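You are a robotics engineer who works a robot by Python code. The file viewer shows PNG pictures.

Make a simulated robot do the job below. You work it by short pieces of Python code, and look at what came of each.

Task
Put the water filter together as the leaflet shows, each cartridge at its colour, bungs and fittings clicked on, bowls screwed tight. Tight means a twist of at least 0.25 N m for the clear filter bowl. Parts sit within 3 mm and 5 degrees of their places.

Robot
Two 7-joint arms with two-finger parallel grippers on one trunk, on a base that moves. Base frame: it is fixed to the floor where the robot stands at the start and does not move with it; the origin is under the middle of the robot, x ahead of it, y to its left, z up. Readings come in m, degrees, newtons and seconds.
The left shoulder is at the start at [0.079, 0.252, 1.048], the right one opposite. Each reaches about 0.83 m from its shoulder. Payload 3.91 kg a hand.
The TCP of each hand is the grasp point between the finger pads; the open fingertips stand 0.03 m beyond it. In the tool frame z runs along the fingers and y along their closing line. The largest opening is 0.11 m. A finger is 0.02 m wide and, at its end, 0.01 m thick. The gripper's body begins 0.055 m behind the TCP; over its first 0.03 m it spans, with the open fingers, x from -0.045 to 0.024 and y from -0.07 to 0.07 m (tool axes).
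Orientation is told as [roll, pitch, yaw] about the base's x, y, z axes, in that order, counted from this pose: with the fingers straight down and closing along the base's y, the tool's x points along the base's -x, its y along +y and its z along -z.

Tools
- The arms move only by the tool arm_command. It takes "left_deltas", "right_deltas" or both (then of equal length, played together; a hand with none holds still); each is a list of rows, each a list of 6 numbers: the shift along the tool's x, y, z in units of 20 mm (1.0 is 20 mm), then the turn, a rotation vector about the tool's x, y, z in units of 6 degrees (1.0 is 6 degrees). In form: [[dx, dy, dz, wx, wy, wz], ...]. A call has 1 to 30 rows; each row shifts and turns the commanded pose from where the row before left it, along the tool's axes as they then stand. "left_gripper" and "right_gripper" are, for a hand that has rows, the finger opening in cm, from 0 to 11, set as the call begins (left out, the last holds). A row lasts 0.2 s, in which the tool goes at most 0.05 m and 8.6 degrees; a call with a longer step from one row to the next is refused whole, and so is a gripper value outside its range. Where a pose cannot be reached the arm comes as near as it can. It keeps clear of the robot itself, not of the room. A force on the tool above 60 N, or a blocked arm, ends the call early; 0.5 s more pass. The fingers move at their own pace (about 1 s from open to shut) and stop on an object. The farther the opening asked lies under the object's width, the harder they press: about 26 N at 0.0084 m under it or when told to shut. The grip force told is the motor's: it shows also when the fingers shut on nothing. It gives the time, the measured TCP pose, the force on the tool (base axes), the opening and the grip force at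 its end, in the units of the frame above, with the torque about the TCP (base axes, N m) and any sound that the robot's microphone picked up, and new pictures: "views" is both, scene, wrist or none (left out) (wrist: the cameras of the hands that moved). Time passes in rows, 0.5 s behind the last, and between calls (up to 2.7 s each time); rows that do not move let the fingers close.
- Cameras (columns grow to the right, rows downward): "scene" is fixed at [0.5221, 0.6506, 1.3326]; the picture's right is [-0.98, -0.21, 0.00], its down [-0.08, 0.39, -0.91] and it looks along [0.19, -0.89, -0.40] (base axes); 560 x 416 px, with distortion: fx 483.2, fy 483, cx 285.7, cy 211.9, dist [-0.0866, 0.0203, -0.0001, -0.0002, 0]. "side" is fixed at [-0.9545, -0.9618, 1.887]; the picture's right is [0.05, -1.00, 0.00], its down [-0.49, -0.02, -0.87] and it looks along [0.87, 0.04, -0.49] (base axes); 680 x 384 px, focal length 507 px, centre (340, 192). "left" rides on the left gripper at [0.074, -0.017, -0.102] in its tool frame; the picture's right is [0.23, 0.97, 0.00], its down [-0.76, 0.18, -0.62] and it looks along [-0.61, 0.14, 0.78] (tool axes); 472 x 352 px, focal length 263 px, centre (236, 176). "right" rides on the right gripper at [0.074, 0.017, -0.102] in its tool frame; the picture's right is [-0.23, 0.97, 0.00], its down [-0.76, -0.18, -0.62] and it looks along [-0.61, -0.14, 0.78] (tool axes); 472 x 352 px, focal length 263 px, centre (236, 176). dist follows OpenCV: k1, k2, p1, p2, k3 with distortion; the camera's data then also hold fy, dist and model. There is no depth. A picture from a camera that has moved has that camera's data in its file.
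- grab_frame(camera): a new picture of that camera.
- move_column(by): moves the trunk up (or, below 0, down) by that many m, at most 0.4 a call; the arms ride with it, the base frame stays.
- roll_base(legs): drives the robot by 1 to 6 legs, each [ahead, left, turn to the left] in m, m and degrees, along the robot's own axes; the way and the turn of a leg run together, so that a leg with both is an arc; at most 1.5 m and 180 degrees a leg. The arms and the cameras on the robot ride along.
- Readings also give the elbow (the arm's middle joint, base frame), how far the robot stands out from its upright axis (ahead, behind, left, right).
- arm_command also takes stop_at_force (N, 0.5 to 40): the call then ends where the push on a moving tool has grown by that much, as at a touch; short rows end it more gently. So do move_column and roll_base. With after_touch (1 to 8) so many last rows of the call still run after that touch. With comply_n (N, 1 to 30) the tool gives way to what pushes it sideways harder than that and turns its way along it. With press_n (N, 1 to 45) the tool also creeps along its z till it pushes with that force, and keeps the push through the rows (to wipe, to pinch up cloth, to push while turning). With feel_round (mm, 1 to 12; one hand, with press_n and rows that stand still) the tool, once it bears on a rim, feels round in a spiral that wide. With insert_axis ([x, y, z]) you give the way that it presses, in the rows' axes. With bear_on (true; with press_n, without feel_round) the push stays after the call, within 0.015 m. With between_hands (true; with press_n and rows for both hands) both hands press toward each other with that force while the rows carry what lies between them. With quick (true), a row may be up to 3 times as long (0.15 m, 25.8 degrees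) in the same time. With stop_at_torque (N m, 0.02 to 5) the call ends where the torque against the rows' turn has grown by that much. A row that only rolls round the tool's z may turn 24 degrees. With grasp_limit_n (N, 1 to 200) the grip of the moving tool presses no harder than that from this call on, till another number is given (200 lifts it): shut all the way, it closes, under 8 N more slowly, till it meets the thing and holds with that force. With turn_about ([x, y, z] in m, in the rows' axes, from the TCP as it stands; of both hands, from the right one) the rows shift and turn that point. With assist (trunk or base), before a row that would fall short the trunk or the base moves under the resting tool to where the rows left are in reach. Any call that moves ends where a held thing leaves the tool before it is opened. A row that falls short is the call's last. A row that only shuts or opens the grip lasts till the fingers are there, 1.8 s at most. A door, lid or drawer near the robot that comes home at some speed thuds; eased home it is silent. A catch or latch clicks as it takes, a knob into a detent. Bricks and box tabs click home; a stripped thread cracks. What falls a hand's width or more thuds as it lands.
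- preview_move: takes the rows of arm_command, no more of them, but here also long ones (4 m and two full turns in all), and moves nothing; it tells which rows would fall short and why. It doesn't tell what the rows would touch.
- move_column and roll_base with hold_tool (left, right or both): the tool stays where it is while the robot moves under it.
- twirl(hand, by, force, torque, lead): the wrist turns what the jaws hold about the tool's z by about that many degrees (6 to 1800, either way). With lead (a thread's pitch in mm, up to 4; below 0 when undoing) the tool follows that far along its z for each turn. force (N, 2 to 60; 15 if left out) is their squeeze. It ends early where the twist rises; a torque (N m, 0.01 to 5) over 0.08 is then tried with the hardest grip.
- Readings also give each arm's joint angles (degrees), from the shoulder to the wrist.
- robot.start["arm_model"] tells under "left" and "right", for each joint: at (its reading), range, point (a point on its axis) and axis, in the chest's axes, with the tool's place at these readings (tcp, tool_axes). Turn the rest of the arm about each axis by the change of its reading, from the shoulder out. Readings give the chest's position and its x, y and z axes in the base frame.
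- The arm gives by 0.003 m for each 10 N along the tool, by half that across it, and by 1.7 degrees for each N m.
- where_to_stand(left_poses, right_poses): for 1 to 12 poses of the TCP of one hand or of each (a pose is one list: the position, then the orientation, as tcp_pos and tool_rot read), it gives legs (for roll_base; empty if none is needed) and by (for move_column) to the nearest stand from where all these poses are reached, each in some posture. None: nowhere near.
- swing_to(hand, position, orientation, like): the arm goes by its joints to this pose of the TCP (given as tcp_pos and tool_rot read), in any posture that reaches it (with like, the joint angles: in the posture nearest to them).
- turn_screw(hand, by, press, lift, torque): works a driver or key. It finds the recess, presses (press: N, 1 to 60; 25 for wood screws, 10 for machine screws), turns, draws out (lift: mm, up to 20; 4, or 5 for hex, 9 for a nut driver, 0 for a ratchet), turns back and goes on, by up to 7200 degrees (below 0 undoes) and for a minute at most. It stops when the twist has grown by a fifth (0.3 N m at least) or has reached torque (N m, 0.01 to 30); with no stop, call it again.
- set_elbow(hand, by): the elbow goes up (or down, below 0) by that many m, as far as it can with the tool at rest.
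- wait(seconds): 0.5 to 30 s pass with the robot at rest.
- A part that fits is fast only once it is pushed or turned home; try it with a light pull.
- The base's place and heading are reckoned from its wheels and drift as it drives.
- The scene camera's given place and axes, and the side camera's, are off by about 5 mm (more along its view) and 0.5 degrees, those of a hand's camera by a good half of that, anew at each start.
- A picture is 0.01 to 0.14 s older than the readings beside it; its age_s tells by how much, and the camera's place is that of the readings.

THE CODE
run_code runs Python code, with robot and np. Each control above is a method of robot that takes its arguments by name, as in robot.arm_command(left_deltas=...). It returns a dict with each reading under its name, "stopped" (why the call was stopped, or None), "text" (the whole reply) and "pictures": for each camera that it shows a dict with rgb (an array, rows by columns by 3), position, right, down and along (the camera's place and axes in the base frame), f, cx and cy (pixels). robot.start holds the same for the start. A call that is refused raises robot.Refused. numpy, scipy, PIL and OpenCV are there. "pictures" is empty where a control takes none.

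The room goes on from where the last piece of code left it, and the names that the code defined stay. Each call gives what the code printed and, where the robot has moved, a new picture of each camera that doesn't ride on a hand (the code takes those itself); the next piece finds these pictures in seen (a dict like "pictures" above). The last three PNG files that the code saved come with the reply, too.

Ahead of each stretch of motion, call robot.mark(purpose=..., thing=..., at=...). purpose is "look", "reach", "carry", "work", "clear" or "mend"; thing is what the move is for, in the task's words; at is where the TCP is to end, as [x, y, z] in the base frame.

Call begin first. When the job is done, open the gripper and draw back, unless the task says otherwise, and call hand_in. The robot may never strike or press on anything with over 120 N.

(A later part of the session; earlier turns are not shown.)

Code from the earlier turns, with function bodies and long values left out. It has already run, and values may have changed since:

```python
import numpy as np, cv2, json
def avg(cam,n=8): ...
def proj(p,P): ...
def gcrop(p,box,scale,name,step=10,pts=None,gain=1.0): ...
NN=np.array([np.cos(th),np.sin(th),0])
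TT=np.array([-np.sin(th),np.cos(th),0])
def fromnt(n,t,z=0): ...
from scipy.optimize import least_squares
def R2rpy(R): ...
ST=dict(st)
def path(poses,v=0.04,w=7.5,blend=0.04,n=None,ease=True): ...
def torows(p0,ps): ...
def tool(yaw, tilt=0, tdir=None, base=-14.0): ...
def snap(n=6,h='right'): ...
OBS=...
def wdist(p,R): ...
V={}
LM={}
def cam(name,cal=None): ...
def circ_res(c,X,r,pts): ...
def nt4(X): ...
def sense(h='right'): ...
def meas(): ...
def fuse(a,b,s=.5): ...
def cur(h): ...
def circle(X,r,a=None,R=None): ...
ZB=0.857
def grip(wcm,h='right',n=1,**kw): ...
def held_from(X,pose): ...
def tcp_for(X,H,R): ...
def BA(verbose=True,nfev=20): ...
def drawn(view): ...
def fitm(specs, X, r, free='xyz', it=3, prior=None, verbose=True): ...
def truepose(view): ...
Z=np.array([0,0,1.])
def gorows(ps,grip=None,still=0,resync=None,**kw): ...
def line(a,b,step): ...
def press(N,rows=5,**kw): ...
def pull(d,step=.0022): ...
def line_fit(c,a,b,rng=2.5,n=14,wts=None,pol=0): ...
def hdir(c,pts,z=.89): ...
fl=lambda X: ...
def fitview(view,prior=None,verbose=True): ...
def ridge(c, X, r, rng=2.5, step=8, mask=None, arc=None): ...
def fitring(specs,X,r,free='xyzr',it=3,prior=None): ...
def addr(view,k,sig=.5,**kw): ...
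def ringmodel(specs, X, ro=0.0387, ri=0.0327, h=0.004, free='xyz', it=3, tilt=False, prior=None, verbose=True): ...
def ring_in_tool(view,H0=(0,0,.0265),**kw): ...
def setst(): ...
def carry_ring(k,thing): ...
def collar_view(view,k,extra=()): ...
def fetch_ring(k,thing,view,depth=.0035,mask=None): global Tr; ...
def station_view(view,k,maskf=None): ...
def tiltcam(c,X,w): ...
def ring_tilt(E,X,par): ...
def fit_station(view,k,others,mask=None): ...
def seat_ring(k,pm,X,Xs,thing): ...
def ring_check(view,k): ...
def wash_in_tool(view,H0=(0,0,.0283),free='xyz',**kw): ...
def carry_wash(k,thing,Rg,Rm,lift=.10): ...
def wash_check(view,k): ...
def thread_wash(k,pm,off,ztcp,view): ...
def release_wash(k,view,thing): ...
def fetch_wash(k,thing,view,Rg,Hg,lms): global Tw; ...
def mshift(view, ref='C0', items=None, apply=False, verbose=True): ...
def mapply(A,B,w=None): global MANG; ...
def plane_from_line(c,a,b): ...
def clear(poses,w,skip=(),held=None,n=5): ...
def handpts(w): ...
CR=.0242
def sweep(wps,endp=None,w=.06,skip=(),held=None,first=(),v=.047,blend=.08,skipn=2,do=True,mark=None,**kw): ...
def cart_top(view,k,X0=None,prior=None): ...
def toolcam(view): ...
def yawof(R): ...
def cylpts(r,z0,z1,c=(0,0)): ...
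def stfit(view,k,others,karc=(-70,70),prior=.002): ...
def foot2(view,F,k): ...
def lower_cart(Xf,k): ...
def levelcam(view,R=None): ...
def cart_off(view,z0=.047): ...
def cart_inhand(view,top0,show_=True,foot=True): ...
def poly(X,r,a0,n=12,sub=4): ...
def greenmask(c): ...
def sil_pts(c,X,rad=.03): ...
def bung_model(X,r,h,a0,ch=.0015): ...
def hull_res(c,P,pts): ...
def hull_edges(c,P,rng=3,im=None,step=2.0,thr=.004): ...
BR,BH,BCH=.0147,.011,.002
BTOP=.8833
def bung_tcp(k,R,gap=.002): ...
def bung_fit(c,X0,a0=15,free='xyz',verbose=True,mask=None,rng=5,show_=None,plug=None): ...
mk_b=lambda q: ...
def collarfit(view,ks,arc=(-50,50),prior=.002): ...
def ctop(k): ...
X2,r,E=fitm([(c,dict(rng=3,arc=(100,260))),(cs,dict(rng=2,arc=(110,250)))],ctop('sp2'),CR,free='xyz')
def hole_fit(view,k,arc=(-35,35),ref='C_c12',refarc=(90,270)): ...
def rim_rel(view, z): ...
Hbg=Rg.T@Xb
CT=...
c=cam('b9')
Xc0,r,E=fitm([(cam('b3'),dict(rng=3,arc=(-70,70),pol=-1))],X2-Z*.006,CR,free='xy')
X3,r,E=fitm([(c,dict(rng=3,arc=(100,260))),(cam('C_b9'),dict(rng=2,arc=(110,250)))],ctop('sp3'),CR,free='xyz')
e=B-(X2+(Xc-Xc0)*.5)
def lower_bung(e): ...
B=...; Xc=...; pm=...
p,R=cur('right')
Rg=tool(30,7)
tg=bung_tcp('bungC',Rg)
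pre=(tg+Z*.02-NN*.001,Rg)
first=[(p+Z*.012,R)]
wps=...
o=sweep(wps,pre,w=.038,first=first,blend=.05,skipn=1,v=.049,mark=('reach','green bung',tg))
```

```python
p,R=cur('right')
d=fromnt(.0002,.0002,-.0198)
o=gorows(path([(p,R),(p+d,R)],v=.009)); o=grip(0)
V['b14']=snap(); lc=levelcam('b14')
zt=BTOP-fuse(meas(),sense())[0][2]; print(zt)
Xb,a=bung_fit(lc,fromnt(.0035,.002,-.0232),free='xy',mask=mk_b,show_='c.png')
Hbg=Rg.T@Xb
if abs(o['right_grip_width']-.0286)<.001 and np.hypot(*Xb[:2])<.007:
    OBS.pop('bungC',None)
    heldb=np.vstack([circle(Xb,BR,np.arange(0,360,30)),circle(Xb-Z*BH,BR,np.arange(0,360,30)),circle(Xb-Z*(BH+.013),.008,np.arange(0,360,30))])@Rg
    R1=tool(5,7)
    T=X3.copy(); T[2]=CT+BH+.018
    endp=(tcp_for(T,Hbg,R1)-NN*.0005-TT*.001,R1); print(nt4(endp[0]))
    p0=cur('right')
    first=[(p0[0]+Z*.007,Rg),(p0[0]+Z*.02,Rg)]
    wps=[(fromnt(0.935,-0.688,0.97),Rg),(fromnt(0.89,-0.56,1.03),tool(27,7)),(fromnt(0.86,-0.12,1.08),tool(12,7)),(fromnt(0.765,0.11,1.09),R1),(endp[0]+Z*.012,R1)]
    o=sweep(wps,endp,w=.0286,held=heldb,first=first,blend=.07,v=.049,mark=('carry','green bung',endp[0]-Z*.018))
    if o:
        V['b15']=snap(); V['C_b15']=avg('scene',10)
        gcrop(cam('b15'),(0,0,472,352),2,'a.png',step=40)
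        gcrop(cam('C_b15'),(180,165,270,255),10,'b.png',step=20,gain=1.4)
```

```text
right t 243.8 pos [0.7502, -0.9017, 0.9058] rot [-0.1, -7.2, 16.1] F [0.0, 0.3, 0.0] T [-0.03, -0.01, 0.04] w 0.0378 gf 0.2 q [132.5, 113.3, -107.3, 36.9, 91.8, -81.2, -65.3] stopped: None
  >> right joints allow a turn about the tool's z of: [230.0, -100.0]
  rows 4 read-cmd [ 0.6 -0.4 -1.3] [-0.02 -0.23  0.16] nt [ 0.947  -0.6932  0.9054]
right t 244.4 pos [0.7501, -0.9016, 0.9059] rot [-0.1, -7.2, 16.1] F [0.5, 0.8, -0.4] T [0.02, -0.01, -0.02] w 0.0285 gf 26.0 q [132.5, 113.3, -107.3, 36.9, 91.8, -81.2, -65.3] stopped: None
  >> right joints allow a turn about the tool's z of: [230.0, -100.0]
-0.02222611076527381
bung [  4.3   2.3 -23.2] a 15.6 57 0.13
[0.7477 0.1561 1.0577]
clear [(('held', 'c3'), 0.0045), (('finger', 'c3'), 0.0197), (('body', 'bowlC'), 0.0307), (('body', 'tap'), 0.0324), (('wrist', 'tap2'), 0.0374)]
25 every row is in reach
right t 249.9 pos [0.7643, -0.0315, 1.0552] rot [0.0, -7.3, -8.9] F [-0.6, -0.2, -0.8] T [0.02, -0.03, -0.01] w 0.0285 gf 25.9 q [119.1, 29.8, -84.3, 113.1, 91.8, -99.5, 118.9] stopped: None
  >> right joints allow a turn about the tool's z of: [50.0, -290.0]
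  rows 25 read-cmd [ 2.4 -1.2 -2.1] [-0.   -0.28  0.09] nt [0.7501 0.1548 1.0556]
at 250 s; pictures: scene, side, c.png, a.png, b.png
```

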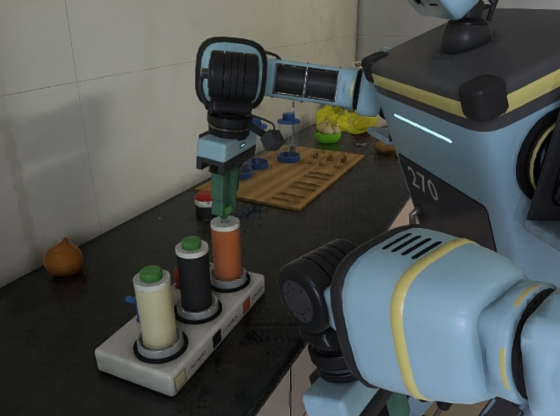

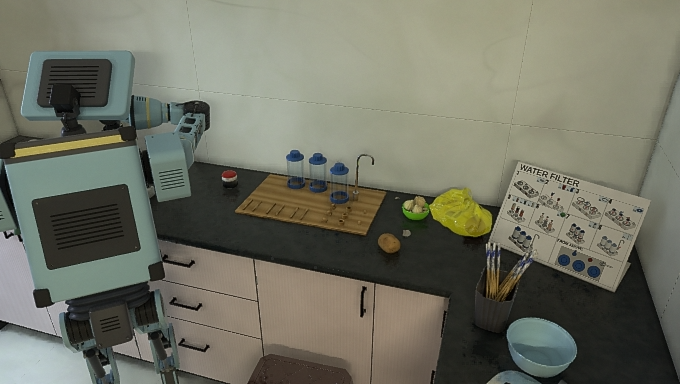

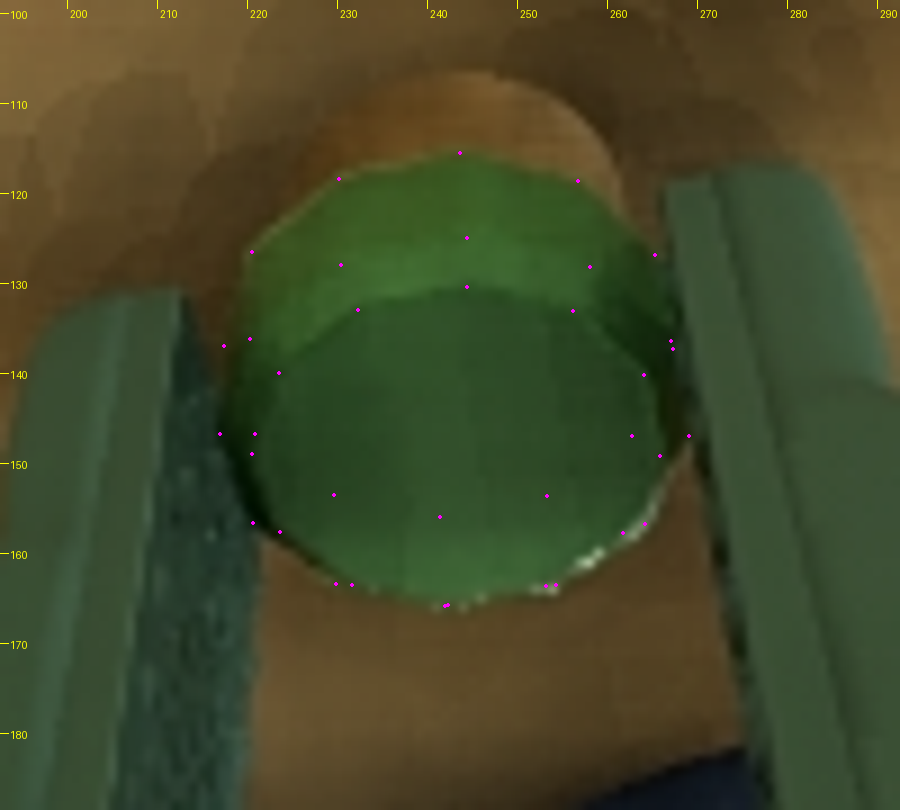

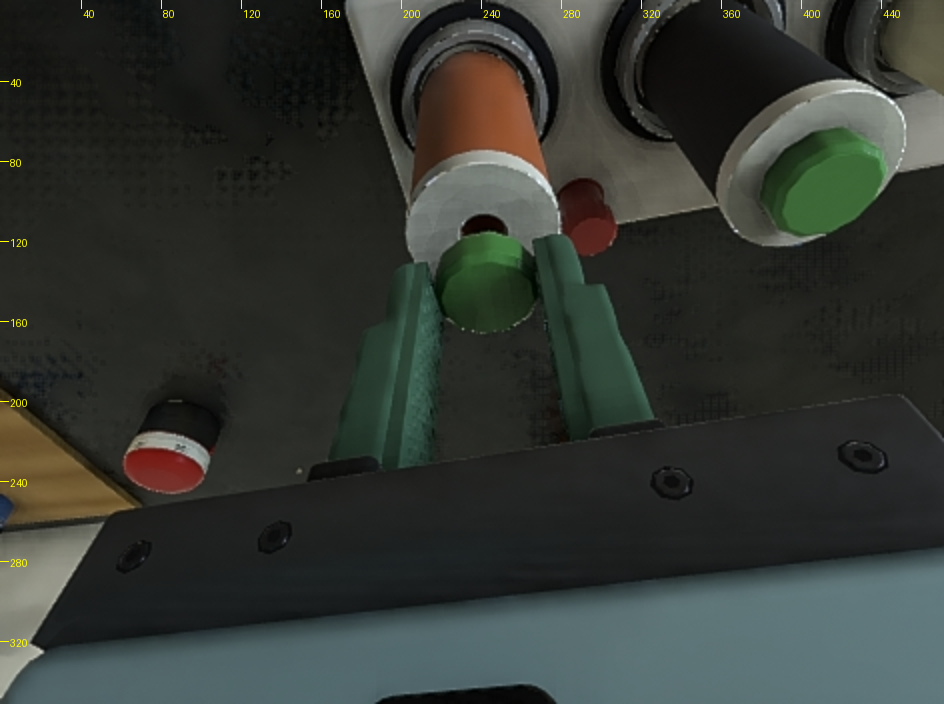

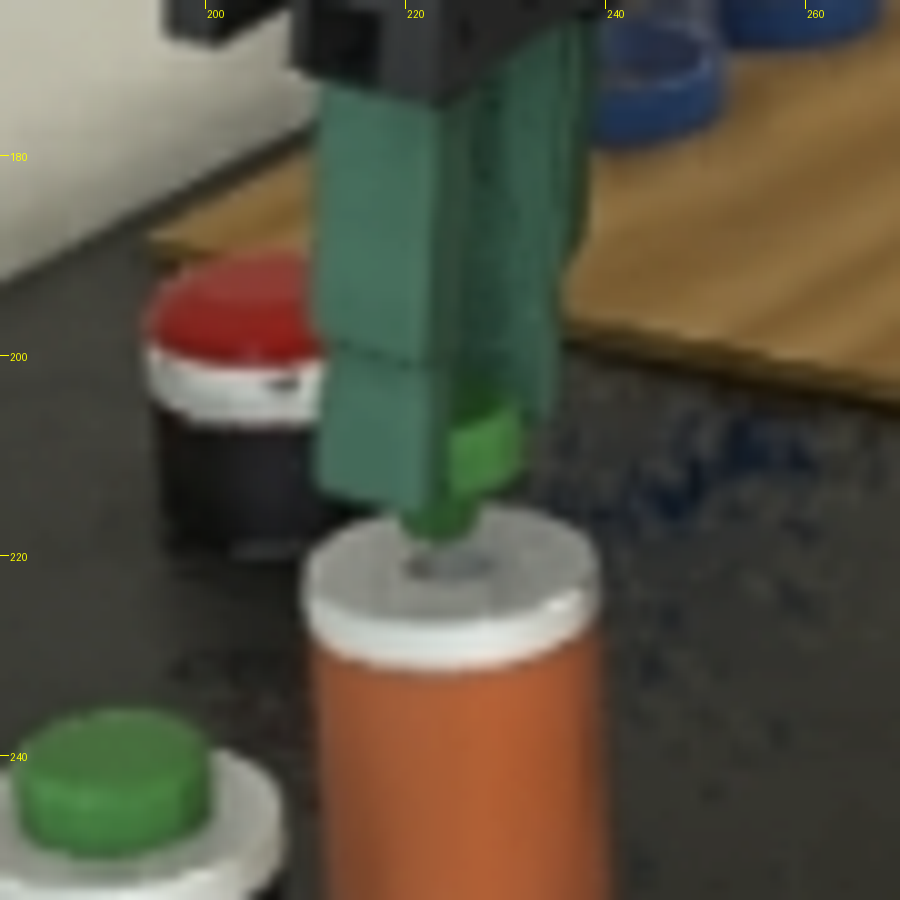

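```python
pm=collarfit('b15',['sp3'],arc=(-70,70),prior=.0015)
X3h=hole_fit('b15','sp3',arc=(-55,55),ref='C_b9',refarc=(110,250))
B=pm[0]+pm[1]@Hbg; e=B-X3h; print((nt4(e)*1000).round(1),(nt4(B-X3)*1000).round(1)); e[2]=0
if np.linalg.norm(e)<.004:
    z0=meas()[0][2]; o=lower_bung(e); print('went',(z0-meas()[0][2])*1000)
    V['b16']=snap(); V['C_b16']=avg('scene',10)
    gcrop(cam('b16'),(190,70,300,180),8,'a.png')
    gcrop(cam('C_b16'),(192,190,257,250),14,'b.png',gain=1.5)
    pm=collarfit('b16',['sp3'],arc=(-70,70),prior=.0015); B=pm[0]+pm[1]@Hbg
    Xc,r,E=fitm([(cam('b16'),dict(rng=3,arc=(-70,70),wts=[0,.5,.7],pol=-1))],X3h-Z*.006,CR,free='xy')
    Xc0,r,E=fitm([(cam('b15'),dict(rng=3,arc=(-70,70),wts=[0,.5,.7],pol=-1))],X3h-Z*.006,CR,free='xy')
    print('now',(nt4(B-(X3h+Xc-Xc0))*1000).round(1))
```

```text
b15 sp3 coli|dcol [0.7516 0.1571 0.9073] r 0.02835 rms 0.14 24 / 24
b15 true tcp [0.7499 0.1564 1.0568] [ 0.13 -7.27 -8.92] d [ 0.8 -0.2 -1.4  0.2  0.8  0.4] rms 0.42
b15 sp3 coli|dcol [0.753  0.1577 0.9073] r 0.02835 rms 0.16 24 / 24
b15 true tcp [0.7499 0.1564 1.0568] [ 0.13 -7.27 -8.92] d [ 0.8 -0.2 -1.4  0.2  0.8  0.4] rms 0.42
hole [0.7524 0.1573 1.0057] 23 24 0.07
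[ 2.5 -0.5 27.9] [ 1.8 -0.6 28. ]
right t 251.5 pos [0.7618, -0.0286, 1.0465] rot [-0.1, -7.2, -8.9] F [0.4, 0.5, -2.3] T [0.0, 0.03, 0.03] w 0.0285 gf 26.9 q [118.1, 29.5, -84.8, 113.5, 90.8, -98.9, 119.4] stopped: stopped in row 5 (right hand): the force on the tool changed by as much as was asked; the commanded pose now lies on the row's line, as far along as the tool got
  >> right joints allow a turn about the tool's z of: [50.0, -290.0]
  >> stopped in row 5 (right hand): the force on the tool changed by as much as was asked; the commanded pose now lies on the row's line, as far along as the tool got
  rows 7 read-cmd [ 0.8 -0.3  9. ] [-0.04 -0.16  0.11] nt [0.7459 0.1562 1.0467]
went 8.69999999999993
b16 sp3 coli|dcol [0.7513 0.1572 0.9073] r 0.02835 rms 0.17 24 / 24
b16 true tcp [0.7473 0.1566 1.0474] [ 0.09 -7.22 -8.87] d [ 0.8  1.1  0.7 -1.3  0.7  0.3] rms 0.37
b16 sp3 coli|dcol [0.753  0.1577 0.9073] r 0.02835 rms 0.17 24 / 24
b16 true tcp [0.7473 0.1566 1.0474] [ 0.09 -7.22 -8.87] d [ 0.8  1.1  0.7 -1.3  0.7  0.3] rms 0.36
  fit [0.7514 0.157  0.9997] r 0.0242 [(24, 0.08)]
  fit [0.7519 0.1571 0.9997] r 0.0242 [(23, 0.08)]
now [ 0.4 -0.3 18.5]
at 251 s; pictures: scene, side, a.png, b.png
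```

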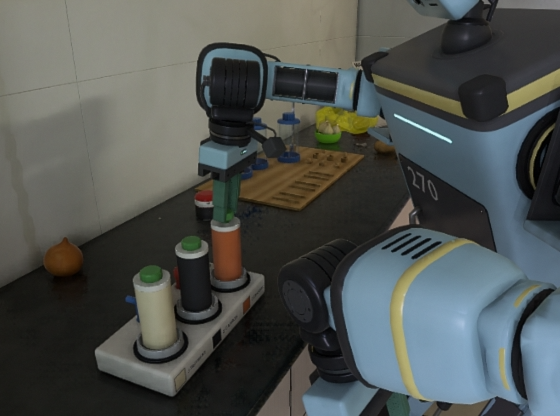

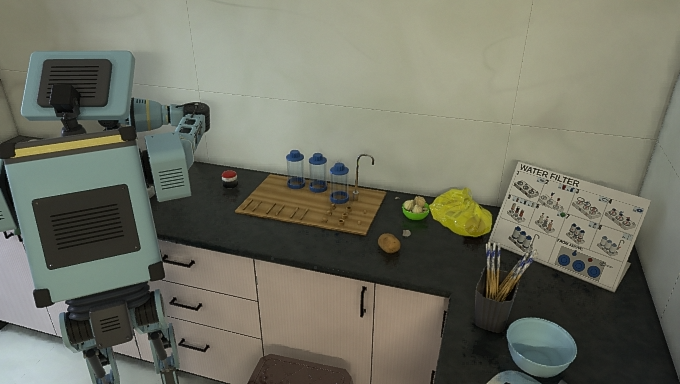

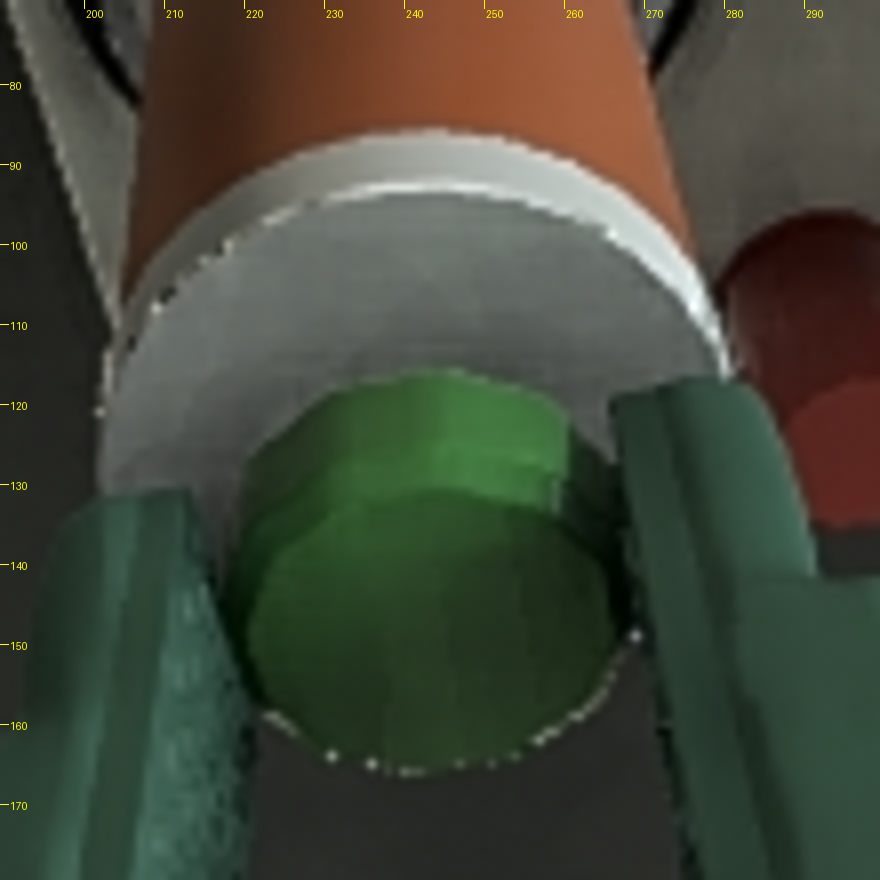

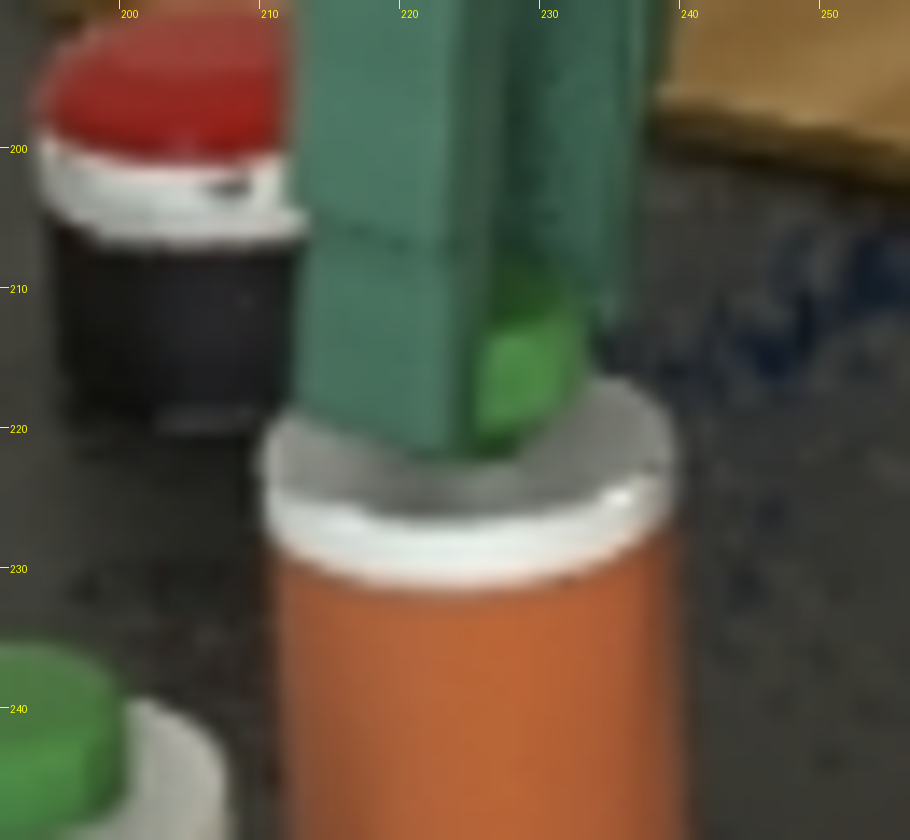

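```python
robot.mark(purpose='work',thing='green bung',at=fl(cur('right')[0]-Z*.008))
o=press(18,rows=7)
V['b17']=snap()
if 'snap' in o['text']:
    z_seat=cur('right')[0][2]
    p,R=cur('right'); o=gorows(line((p,R),(p+Z*.0105,R),.004),still=1,resync=True)
    V['b18']=snap(); V['C_b18']=avg('scene',10)
    print('risen',(cur('right')[0][2]-z_seat)*1000)
    for v in('b17','b18'):
        X,r,E=fitm([(levelcam(v),dict(rng=3,arc=(-60,60),wts=[0,.5,.7],pol=-1))],R1@Hbg-Z*.017,CR,free='xy',verbose=False); print(v,(nt4(X-R1@Hbg)*1000).round(1))
    gcrop(cam('b18'),(190,70,300,180),8,'a.png')
    gcrop(cam('C_b18'),(192,190,257,250),14,'b.png',gain=1.5)
```

```text
right t 253.1 pos [0.7614, -0.0274, 1.0378] rot [0.2, -7.7, -8.9] F [0.5, -2.3, 20.0] T [-0.12, -0.13, -0.03] w 0.0285 gf 25.9 q [117.2, 29.4, -85.3, 113.7, 89.3, -98.4, 119.7] stopped: None
  >> right joints allow a turn about the tool's z of: [50.0, -290.0]
  >> heard: snap
  rows 7 read-cmd [-0.4  1.  -8.4] [ 0.14 -0.72  0.07] nt [0.7455 0.1572 1.0383]
right t 253.9 pos [0.7615, -0.0285, 1.0413] rot [0.1, -7.3, -8.9] F [0.2, -0.3, -1.6] T [0.01, 0.02, 0.01] w 0.0285 gf 25.9 q [117.3, 29.5, -84.9, 113.6, 89.9, -98.6, 119.5] stopped: None
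  >> right joints allow a turn about the tool's z of: [50.0, -290.0]
  rows 4 read-cmd [ 0.5 -0.5 -7.7] [ 0.04 -0.3   0.14] nt [0.746  0.1567 1.0411]
risen 2.7741548889499423
b17 [ -0.9   0.2 -17. ]
b18 [ -0.9   0.2 -17. ]
at 254 s; pictures: scene, side, a.png, b.png
```

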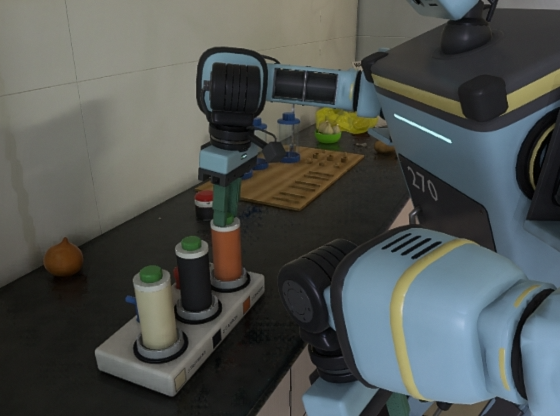

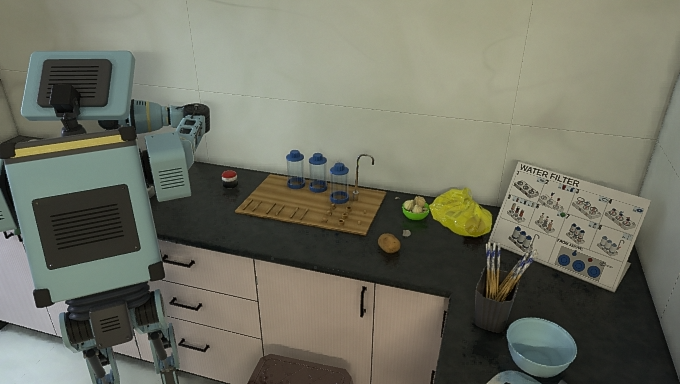

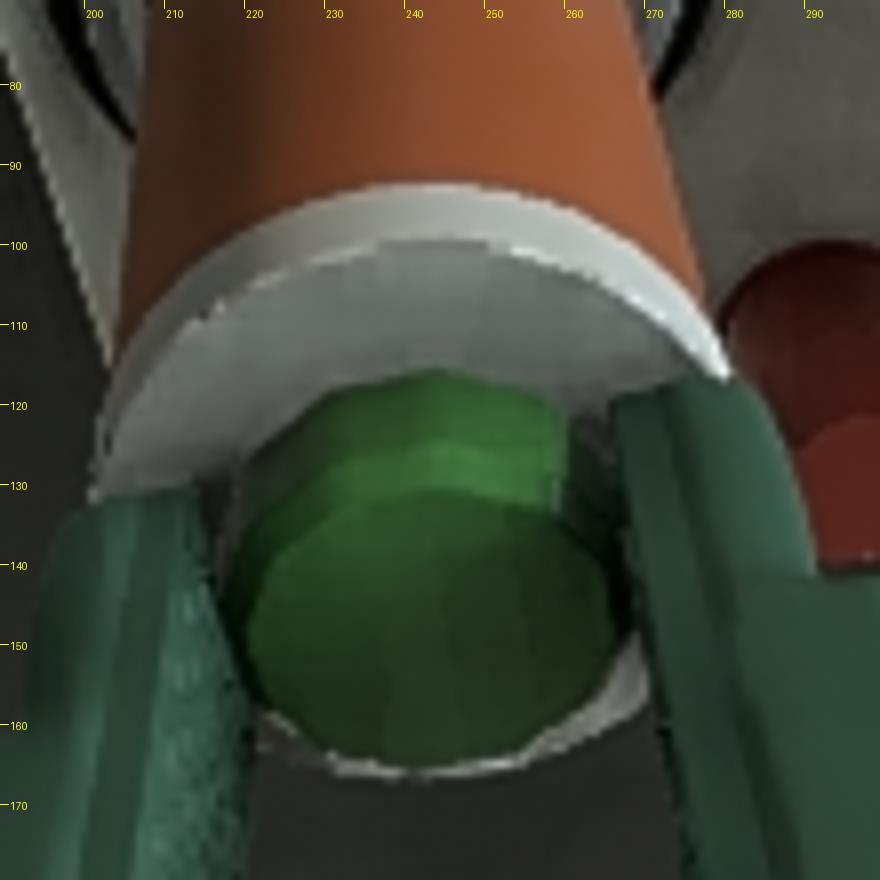

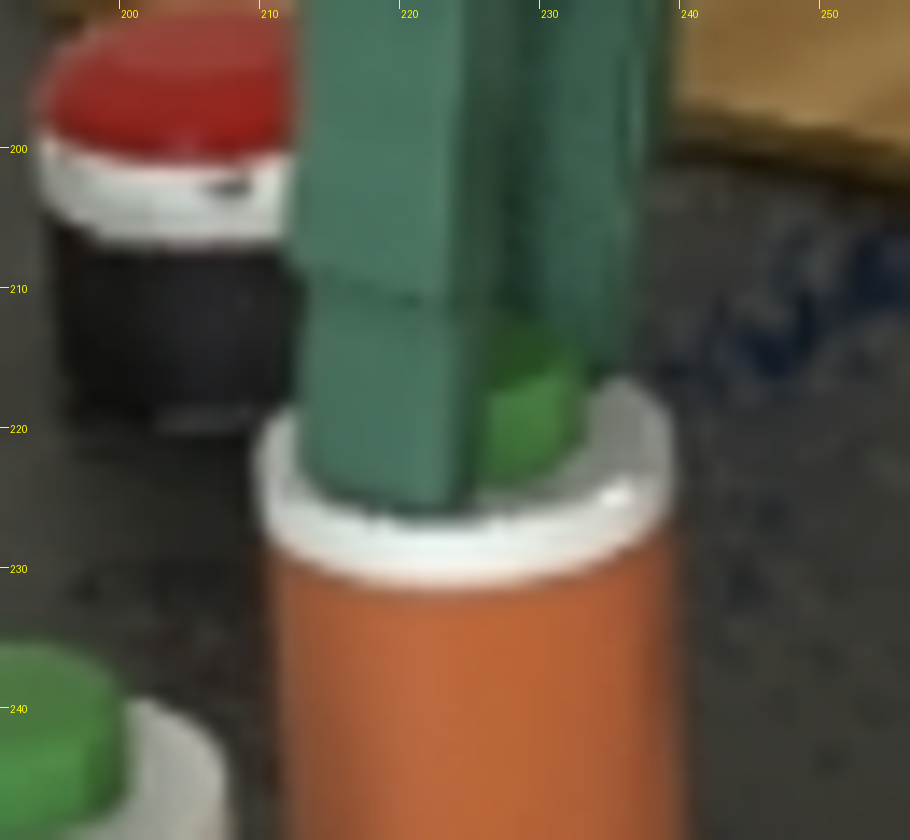

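```python
am=robot.start['arm_model']['right']
print({k:(v if k!='joints' else [j['range'] for j in v]) for k,v in am.items()} if isinstance(am,dict) else am)
print({k:ST[k] for k in ST if k.startswith(('trunk','chest','robot','stands','right_elbow','left_elbow','left_tcp','left_tool'))})
gcrop(cam('c5'),(0,0,230,140),5,'a.png',step=20,gain=1.2)
gcrop(cam('c1'),(0,70,180,270),5,'b.png',step=20,gain=1.3)
gcrop(cam('c2'),(0,80,180,270),5,'c.png',step=20,gain=1.4)
```

```text
{'at': [167.12, 45.21, -90.44, 96.91, 126.99, -115.17, 60.11], 'range': [[-66.0, 170.0], [-23.0, 147.0], [-147.0, 147.0], [2.0, 144.0], [-164.0, 164.0], [-115.0, 115.0], [-172.0, 172.0]], 'point': [[0.02, -0.182, 0.0], [0.02, -0.252, 0.0], [0.0357, -0.3229, 0.0686], [0.0772, -0.4671, 0.2492], [0.0968, -0.4085, 0.3314], [0.1273, -0.2446, 0.4573], [0.1573, -0.2446, 0.4112]], 'axis': [[0.0, -1.0, 0.0], [0.9748, 0.0, -0.223], [0.1571, -0.7097, 0.6867], [-0.9736, 0.0054, 0.2283], [0.1456, 0.7847, 0.6025], [0.7263, -0.4983, 0.4735], [0.5461, 0.0, -0.8377]], 'slides': [False, False, False, False, False, False, False], 'tcp': [0.231, -0.2446, 0.2981], 'tool_axes': [[-0.8377, 0.0, -0.5461], [0.0, 1.0, 0.0], [0.5461, 0.0, -0.8377]]}
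{'left_tcp_pos': [0.4934, 0.2989, 0.9197], 'left_tool_rot': [-0.1, 20.1, -23.0], 'left_elbow': [0.3118, 0.4452, 1.1855], 'right_elbow': [0.8225, -0.3215, 1.1966], 'trunk travel left (down, up)': [-0.433, 0.081], 'robot x, y, heading': [0.3266, -0.1346, 26.7], 'stands out': [0.482, 0.28, 0.596, 0.452], 'chest position': [0.3597, -0.1171, 1.181], 'chest axes': [[0.8213, 0.415, -0.3915], [-0.4511, 0.8925, 0.0], [0.3494, 0.1766, 0.9202]]}
at 254 s; pictures: a.png, b.png, c.png
```

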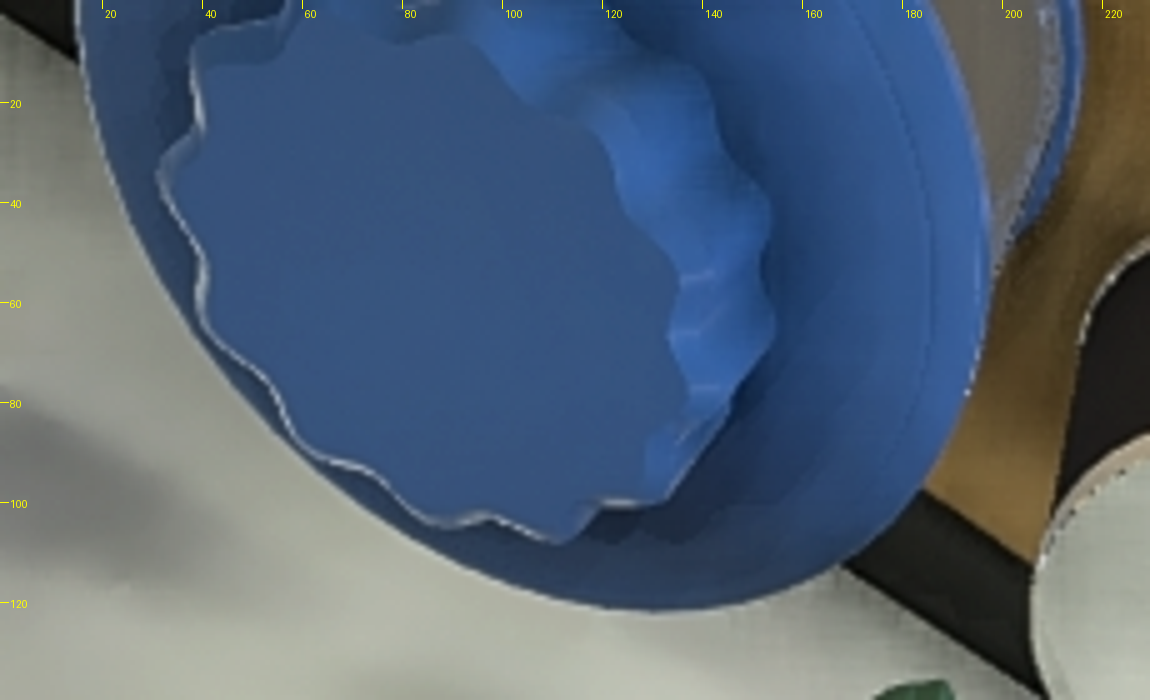

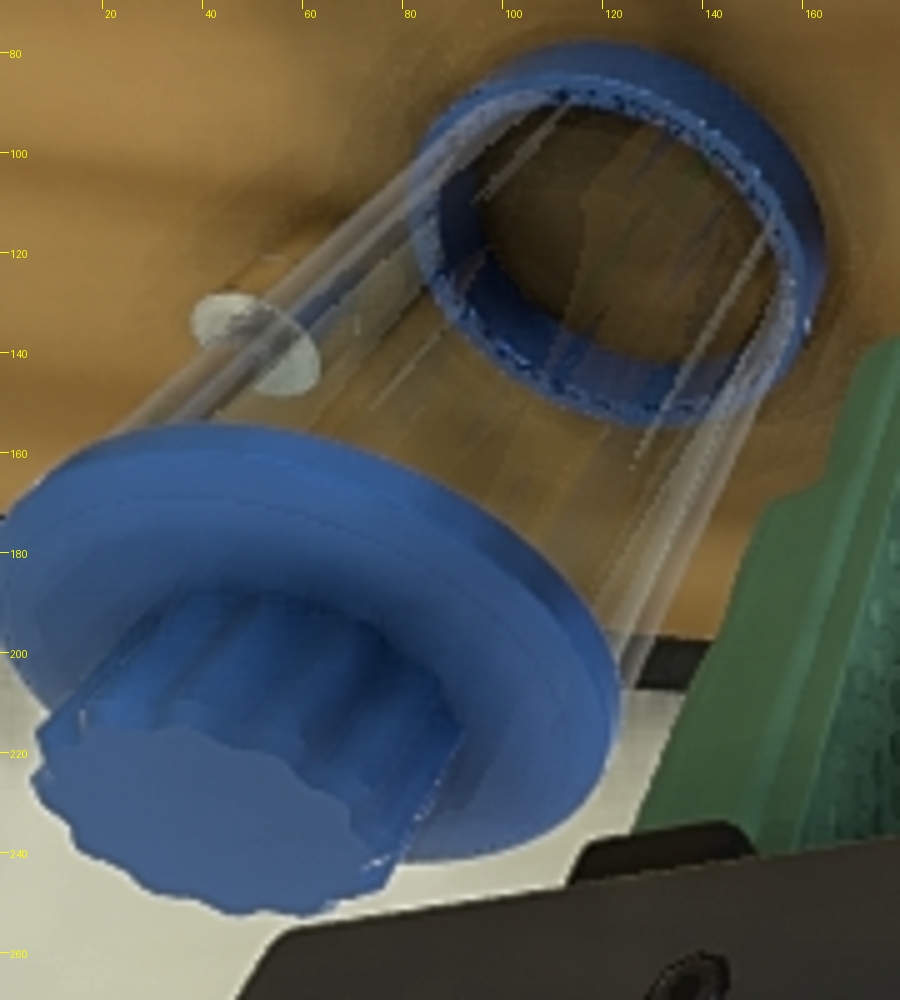

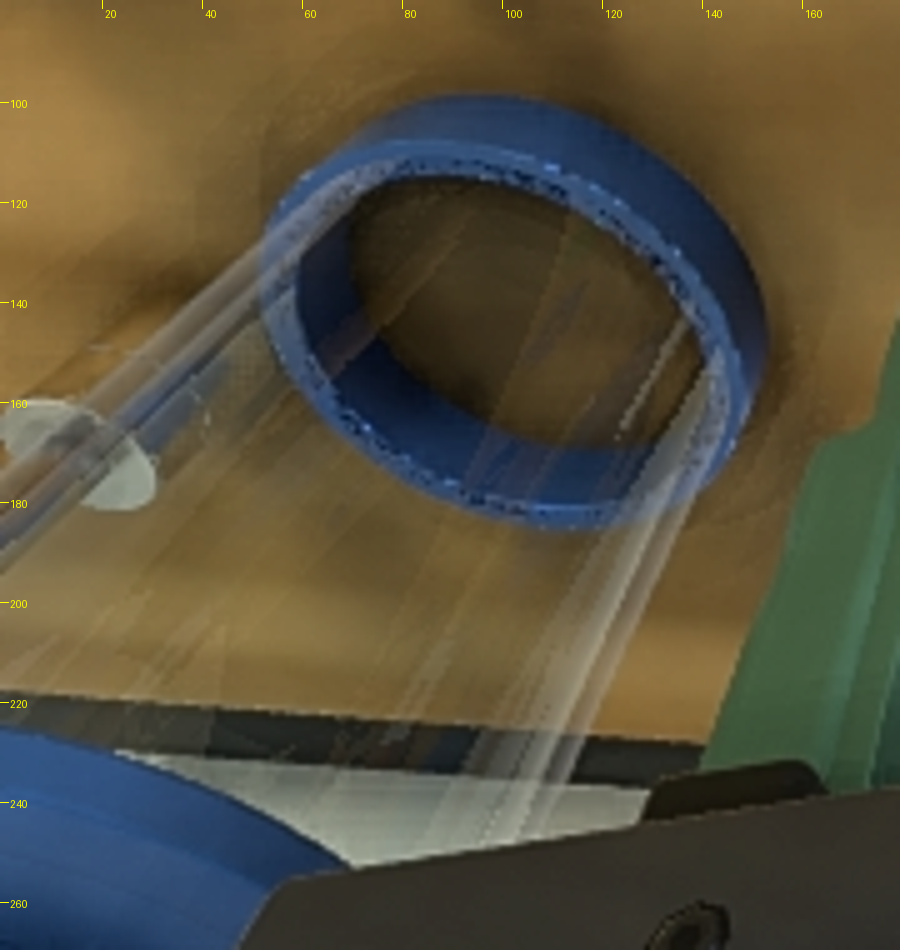

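```python
def pv(wps,start=None,v=.14,w=25):
    ps=path([cur('right')]+wps,v=v,w=w,blend=.03,ease=False)
    rows=torows(cur('right'),ps); t=robot.preview_move(right_deltas=rows[:30])['text']; print(len(rows),t); return t
for k in('sp1','sp2','sp3'):
    for z in(1.20,1.21):
        p=LM[k].copy(); p[2]=z
        print(k,z,wdist(p,tool(2)).round(3),end=' '); pv([(cur('right')[0]+Z*.05,R1),(p,tool(2))])
for k in('bowlA','bowlB','bowlC'):
    p=LM[k].copy(); p[2]=1.03
    print(k,wdist(p,tool(0)).round(3),end=' '); pv([(cur('right')[0]+Z*.05,R1),(fromnt(.9,-.15,1.1),tool(0)),(p+Z*.04,tool(0)),(p,tool(0))])
print(robot.where_to_stand(right_poses=[[*fl(np.r_[LM['sp1'][:2],1.2]),*R2rpy(tool(2)).round(1)],[*fl(np.r_[LM['bowlA'][:2],1.03]),*R2rpy(tool(0)).round(1)],[*fl(np.r_[LM['bowlB'][:2],1.03]),*R2rpy(tool(0)).round(1)],[*fl(np.r_[LM['bowlC'][:2],1.03]),*R2rpy(tool(0)).round(1)]])['text'])
```

```text
sp1 1.2 0.626 2 every row is in reach
sp1 1.21 0.63 2 right hand would fall short: row 2 (row 2: the arm would meet the robot's body; short by 0.006 m and 0.0 degrees; the last pose is in reach with the trunk moved by 0.05 m; with assist the robot looks for a place from which the rows are in reach)
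sp2 1.2 0.544 2 every row is in reach
sp2 1.21 0.548 2 every row is in reach
sp3 1.2 0.467 2 every row is in reach
sp3 1.21 0.471 2 every row is in reach
bowlA 0.57 6 every row is in reach
bowlB 0.615 6 every row is in reach
bowlC 0.633 7 every row is in reach
legs: None
by: None
at 254 s; pictures: scene, side
```

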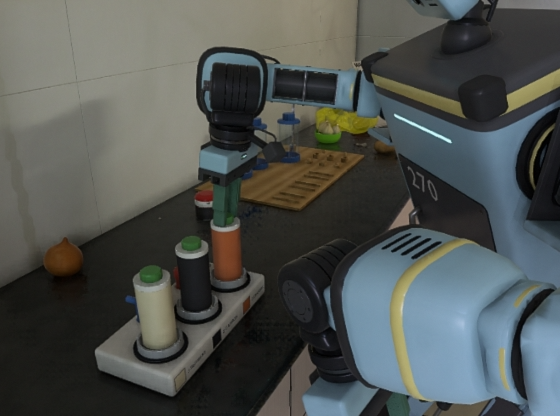

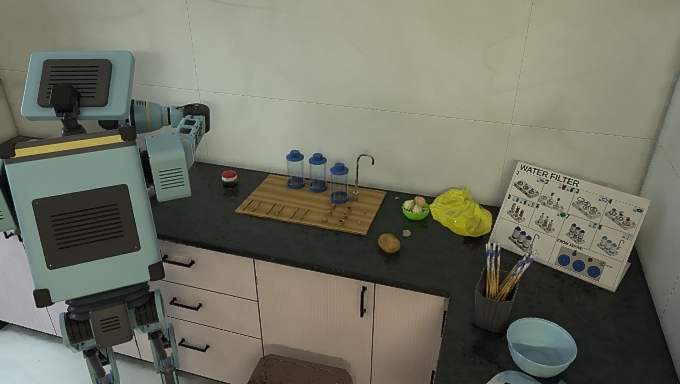

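```python
def pvq(wps,v=.14,w=25):
    ps=path([cur('right')]+wps,v=v,w=w,blend=.02,ease=False)
    rows=torows(cur('right'),ps); return robot.preview_move(right_deltas=rows[:30])['text']
tp=LM['tapfl'].copy(); gp=LM['greyspot'].copy()
up=(cur('right')[0]+Z*.06,R1)
for yaw in(-60,-45,-30,-15,0):
    for tilt in(20,25,30,35):
        R=tool(yaw,tilt); G=np.r_[tp[:2],1.015]; p=G-R[:,2]*.016
        Rp=tool(yaw+3.5,tilt); Gp=np.r_[gp[:2],1.015+.035]; pp=Gp-Rp[:,2]*.016
        if wdist(p,R)>.637: print(yaw,tilt,'far',wdist(p,R).round(3)); continue
        t1=pvq([up,(fromnt(.9,-.15,1.12),tool(yaw,tilt)),(fromnt(.95,-.55,1.1),R),(p+Z*.03,R),(p,R)])
        t2=pvq([up,(pp+Z*.03,Rp),(pp,Rp)],v=.03)
        print(yaw,tilt,wdist(p,R).round(3),'pick:',t1[:110],'| place:',t2[:140])
```

```text
-60 20 0.62 pick: right hand would fall short: row 4, 5, 6, 7, 8 (row 4: joint 1, 6 at its end (1 is at the shoulder); short by  | place: every row is in reach
-60 25 0.604 pick: right hand would fall short: row 4, 5, 6, 7, 8 (row 4: joint 1, 6 at its end (1 is at the shoulder); short by  | place: every row is in reach
-60 30 0.588 pick: right hand would fall short: row 4, 5, 6, 7, 8 (row 4: joint 1, 6 at its end (1 is at the shoulder); short by  | place: every row is in reach
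-60 35 0.573 pick: right hand would fall short: row 4, 5, 6, 7, 8 (row 4: joint 1, 6 at its end (1 is at the shoulder); short by  | place: every row is in reach
-45 20 0.617 pick: right hand would fall short: row 4, 5, 6, 7, 8 (row 4: joint 1, 6 at its end (1 is at the shoulder); short by  | place: every row is in reach
-45 25 0.6 pick: right hand would fall short: row 4, 5, 6, 7, 8 (row 4: joint 1, 6 at its end (1 is at the shoulder); short by  | place: every row is in reach
-45 30 0.584 pick: right hand would fall short: row 4, 5, 6, 7, 8 (row 4: joint 1, 6 at its end (1 is at the shoulder); short by  | place: every row is in reach
-45 35 0.569 pick: right hand would fall short: row 4, 5, 6, 7, 8 (row 4: joint 1, 6 at its end (1 is at the shoulder); short by  | place: every row is in reach
-30 20 0.62 pick: right hand would fall short: row 4, 5, 6, 7, 8 (row 4: joint 1, 6 at its end (1 is at the shoulder); short by  | place: every row is in reach
-30 25 0.604 pick: right hand would fall short: row 4, 5, 6, 7, 8 (row 4: joint 1, 6 at its end (1 is at the shoulder); short by  | place: every row is in reach
-30 30 0.588 pick: right hand would fall short: row 4, 5, 6, 7, 8 (row 4: joint 1, 6 at its end (1 is at the shoulder); short by  | place: every row is in reach
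-30 35 0.574 pick: right hand would fall short: row 4, 5, 6, 7, 8 (row 4: joint 1, 6 at its end (1 is at the shoulder); short by  | place: every row is in reach
-15 20 0.628 pick: every row is in reach | place: every row is in reach
-15 25 0.614 pick: every row is in reach | place: every row is in reach
-15 30 0.6 pick: every row is in reach | place: every row is in reach
-15 35 0.588 pick: every row is in reach | place: every row is in reach
0 20 far 0.64
0 25 0.629 pick: every row is in reach | place: every row is in reach
0 30 0.619 pick: every row is in reach | place: every row is in reach
0 35 0.609 pick: every row is in reach | place: every row is in reach
at 254 s; pictures: scene, side
```

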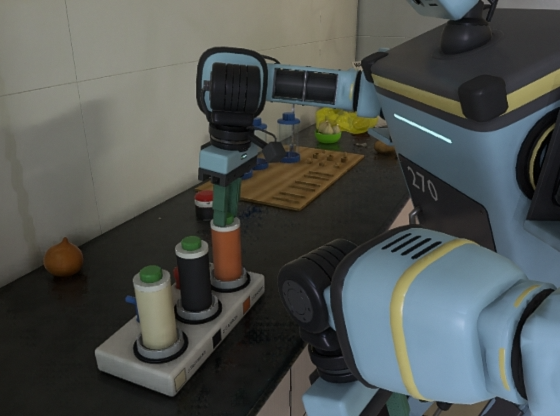

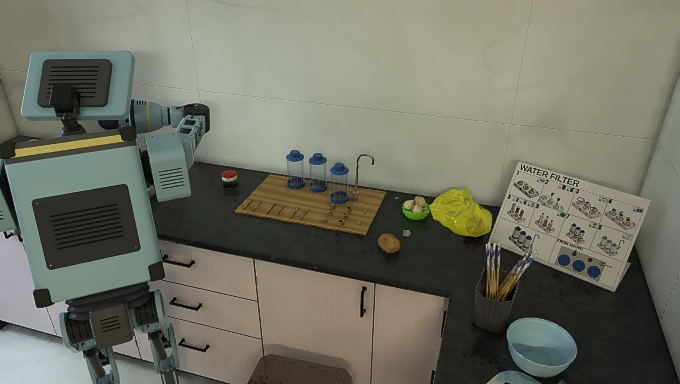

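```python
for v in('c1','c2','c5','c9'):
    fitview(v,prior=(V[v]['tcp'],.001),verbose=False)
blue=[-.7,0,.7]
X0=LM['bowlC'].copy(); X0[2]=ZB
res={}
for v in('c1','c2','c9'):
    c=cam(v); print(v)
    Xo,ro,E1=fitm([(c,dict(rng=6,arc=(-80,80),wts=blue,pol=-1))],X0,.039,free='xy')
    Xt,rt,E2=fitm([(c,dict(rng=5,arc=(110,250),wts=blue,pol=-1))],Xo+Z*.018,.039,free='xy')
    Xi,ri,E3=fitm([(c,dict(rng=5,arc=(125,235),wts=blue,pol=1))],Xo,.033,free='xy')
    Xj,rj,E4=fitm([(c,dict(rng=4,arc=(-55,55),wts=blue,pol=1))],Xo+Z*.018,.033,free='xy')
    def f(x):
        X=np.array([x[0],x[1],ZB]); return np.r_[circ_res(c,X,x[2],E1[0]),circ_res(c,X+Z*x[4],x[2],E2[0]),circ_res(c,X,x[3],E3[0]),circ_res(c,X+Z*x[4],x[3],E4[0])]
    o=least_squares(f,[*Xo[:2],.039,.033,.018],x_scale=.001,loss='cauchy',f_scale=.4); print('  ring',nt4(np.r_[o.x[:2],0]),o.x[2:].round(4),np.median(np.abs(o.fun)).round(2)); res[v]=o.x
    if v=='c2':
        x=o.x; X=np.array([x[0],x[1],ZB])
        gcrop(c,(30,80,180,200),7,'a.png',pts=np.vstack([proj(c,circle(X+Z*dz,r,np.arange(0,360,10))) for dz in(0,x[4]) for r in x[2:4]]),gain=1.4)
c=cam('c1'); x=res['c1']; X=np.array([x[0],x[1],0])
gcrop(c,(0,140,140,270),7,'b.png',pts=np.vstack([proj(c,circle(X+Z*z,r,np.arange(0,360,10))) for z,r in[(1.0133,.02),(.995,.02),(.986,.039)]]),gain=1.4)
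c=cam('c5'); X=LM['bowlA']*[1,1,0]
gcrop(c,(0,0,230,140),5,'c.png',pts=np.vstack([proj(c,circle(X+Z*z,r,np.arange(0,360,10))) for z,r in[(1.0133,.02),(.995,.02),(.986,.039)]]),gain=1.4)
```

```text
c1
  fit [ 1.0259 -0.6274  0.857 ] r 0.039 [(27, 0.15)]
  fit [ 1.0246 -0.6263  0.875 ] r 0.039 [(24, 0.14)]
  fit [ 1.0256 -0.6271  0.857 ] r 0.033 [(19, 0.08)]
  fit [ 1.0254 -0.627   0.875 ] r 0.033 [(19, 0.14)]
  ring [ 1.0257 -0.6272  0.    ] [0.0387 0.0328 0.0169] 0.09
c2
  fit [ 1.0257 -0.6269  0.857 ] r 0.039 [(27, 0.19)]
  fit [ 1.0243 -0.6257  0.875 ] r 0.039 [(24, 0.14)]
  fit [ 1.0255 -0.6268  0.857 ] r 0.033 [(19, 0.08)]
  fit [ 1.0251 -0.6262  0.875 ] r 0.033 [(19, 0.12)]
  ring [ 1.0255 -0.6266  0.    ] [0.0387 0.033  0.0171] 0.09
c9
  fit [ 1.0267 -0.6289  0.857 ] r 0.039 [(27, 0.13)]
  fit [ 1.0258 -0.6275  0.875 ] r 0.039 [(24, 0.21)]
  fit [ 1.0267 -0.6289  0.857 ] r 0.033 [(19, 0.08)]
  fit [ 1.0261 -0.6281  0.875 ] r 0.033 [(19, 0.12)]
  ring [ 1.0265 -0.6286  0.    ] [0.0386 0.0332 0.0173] 0.12
at 254 s; pictures: a.png, b.png, c.png
```

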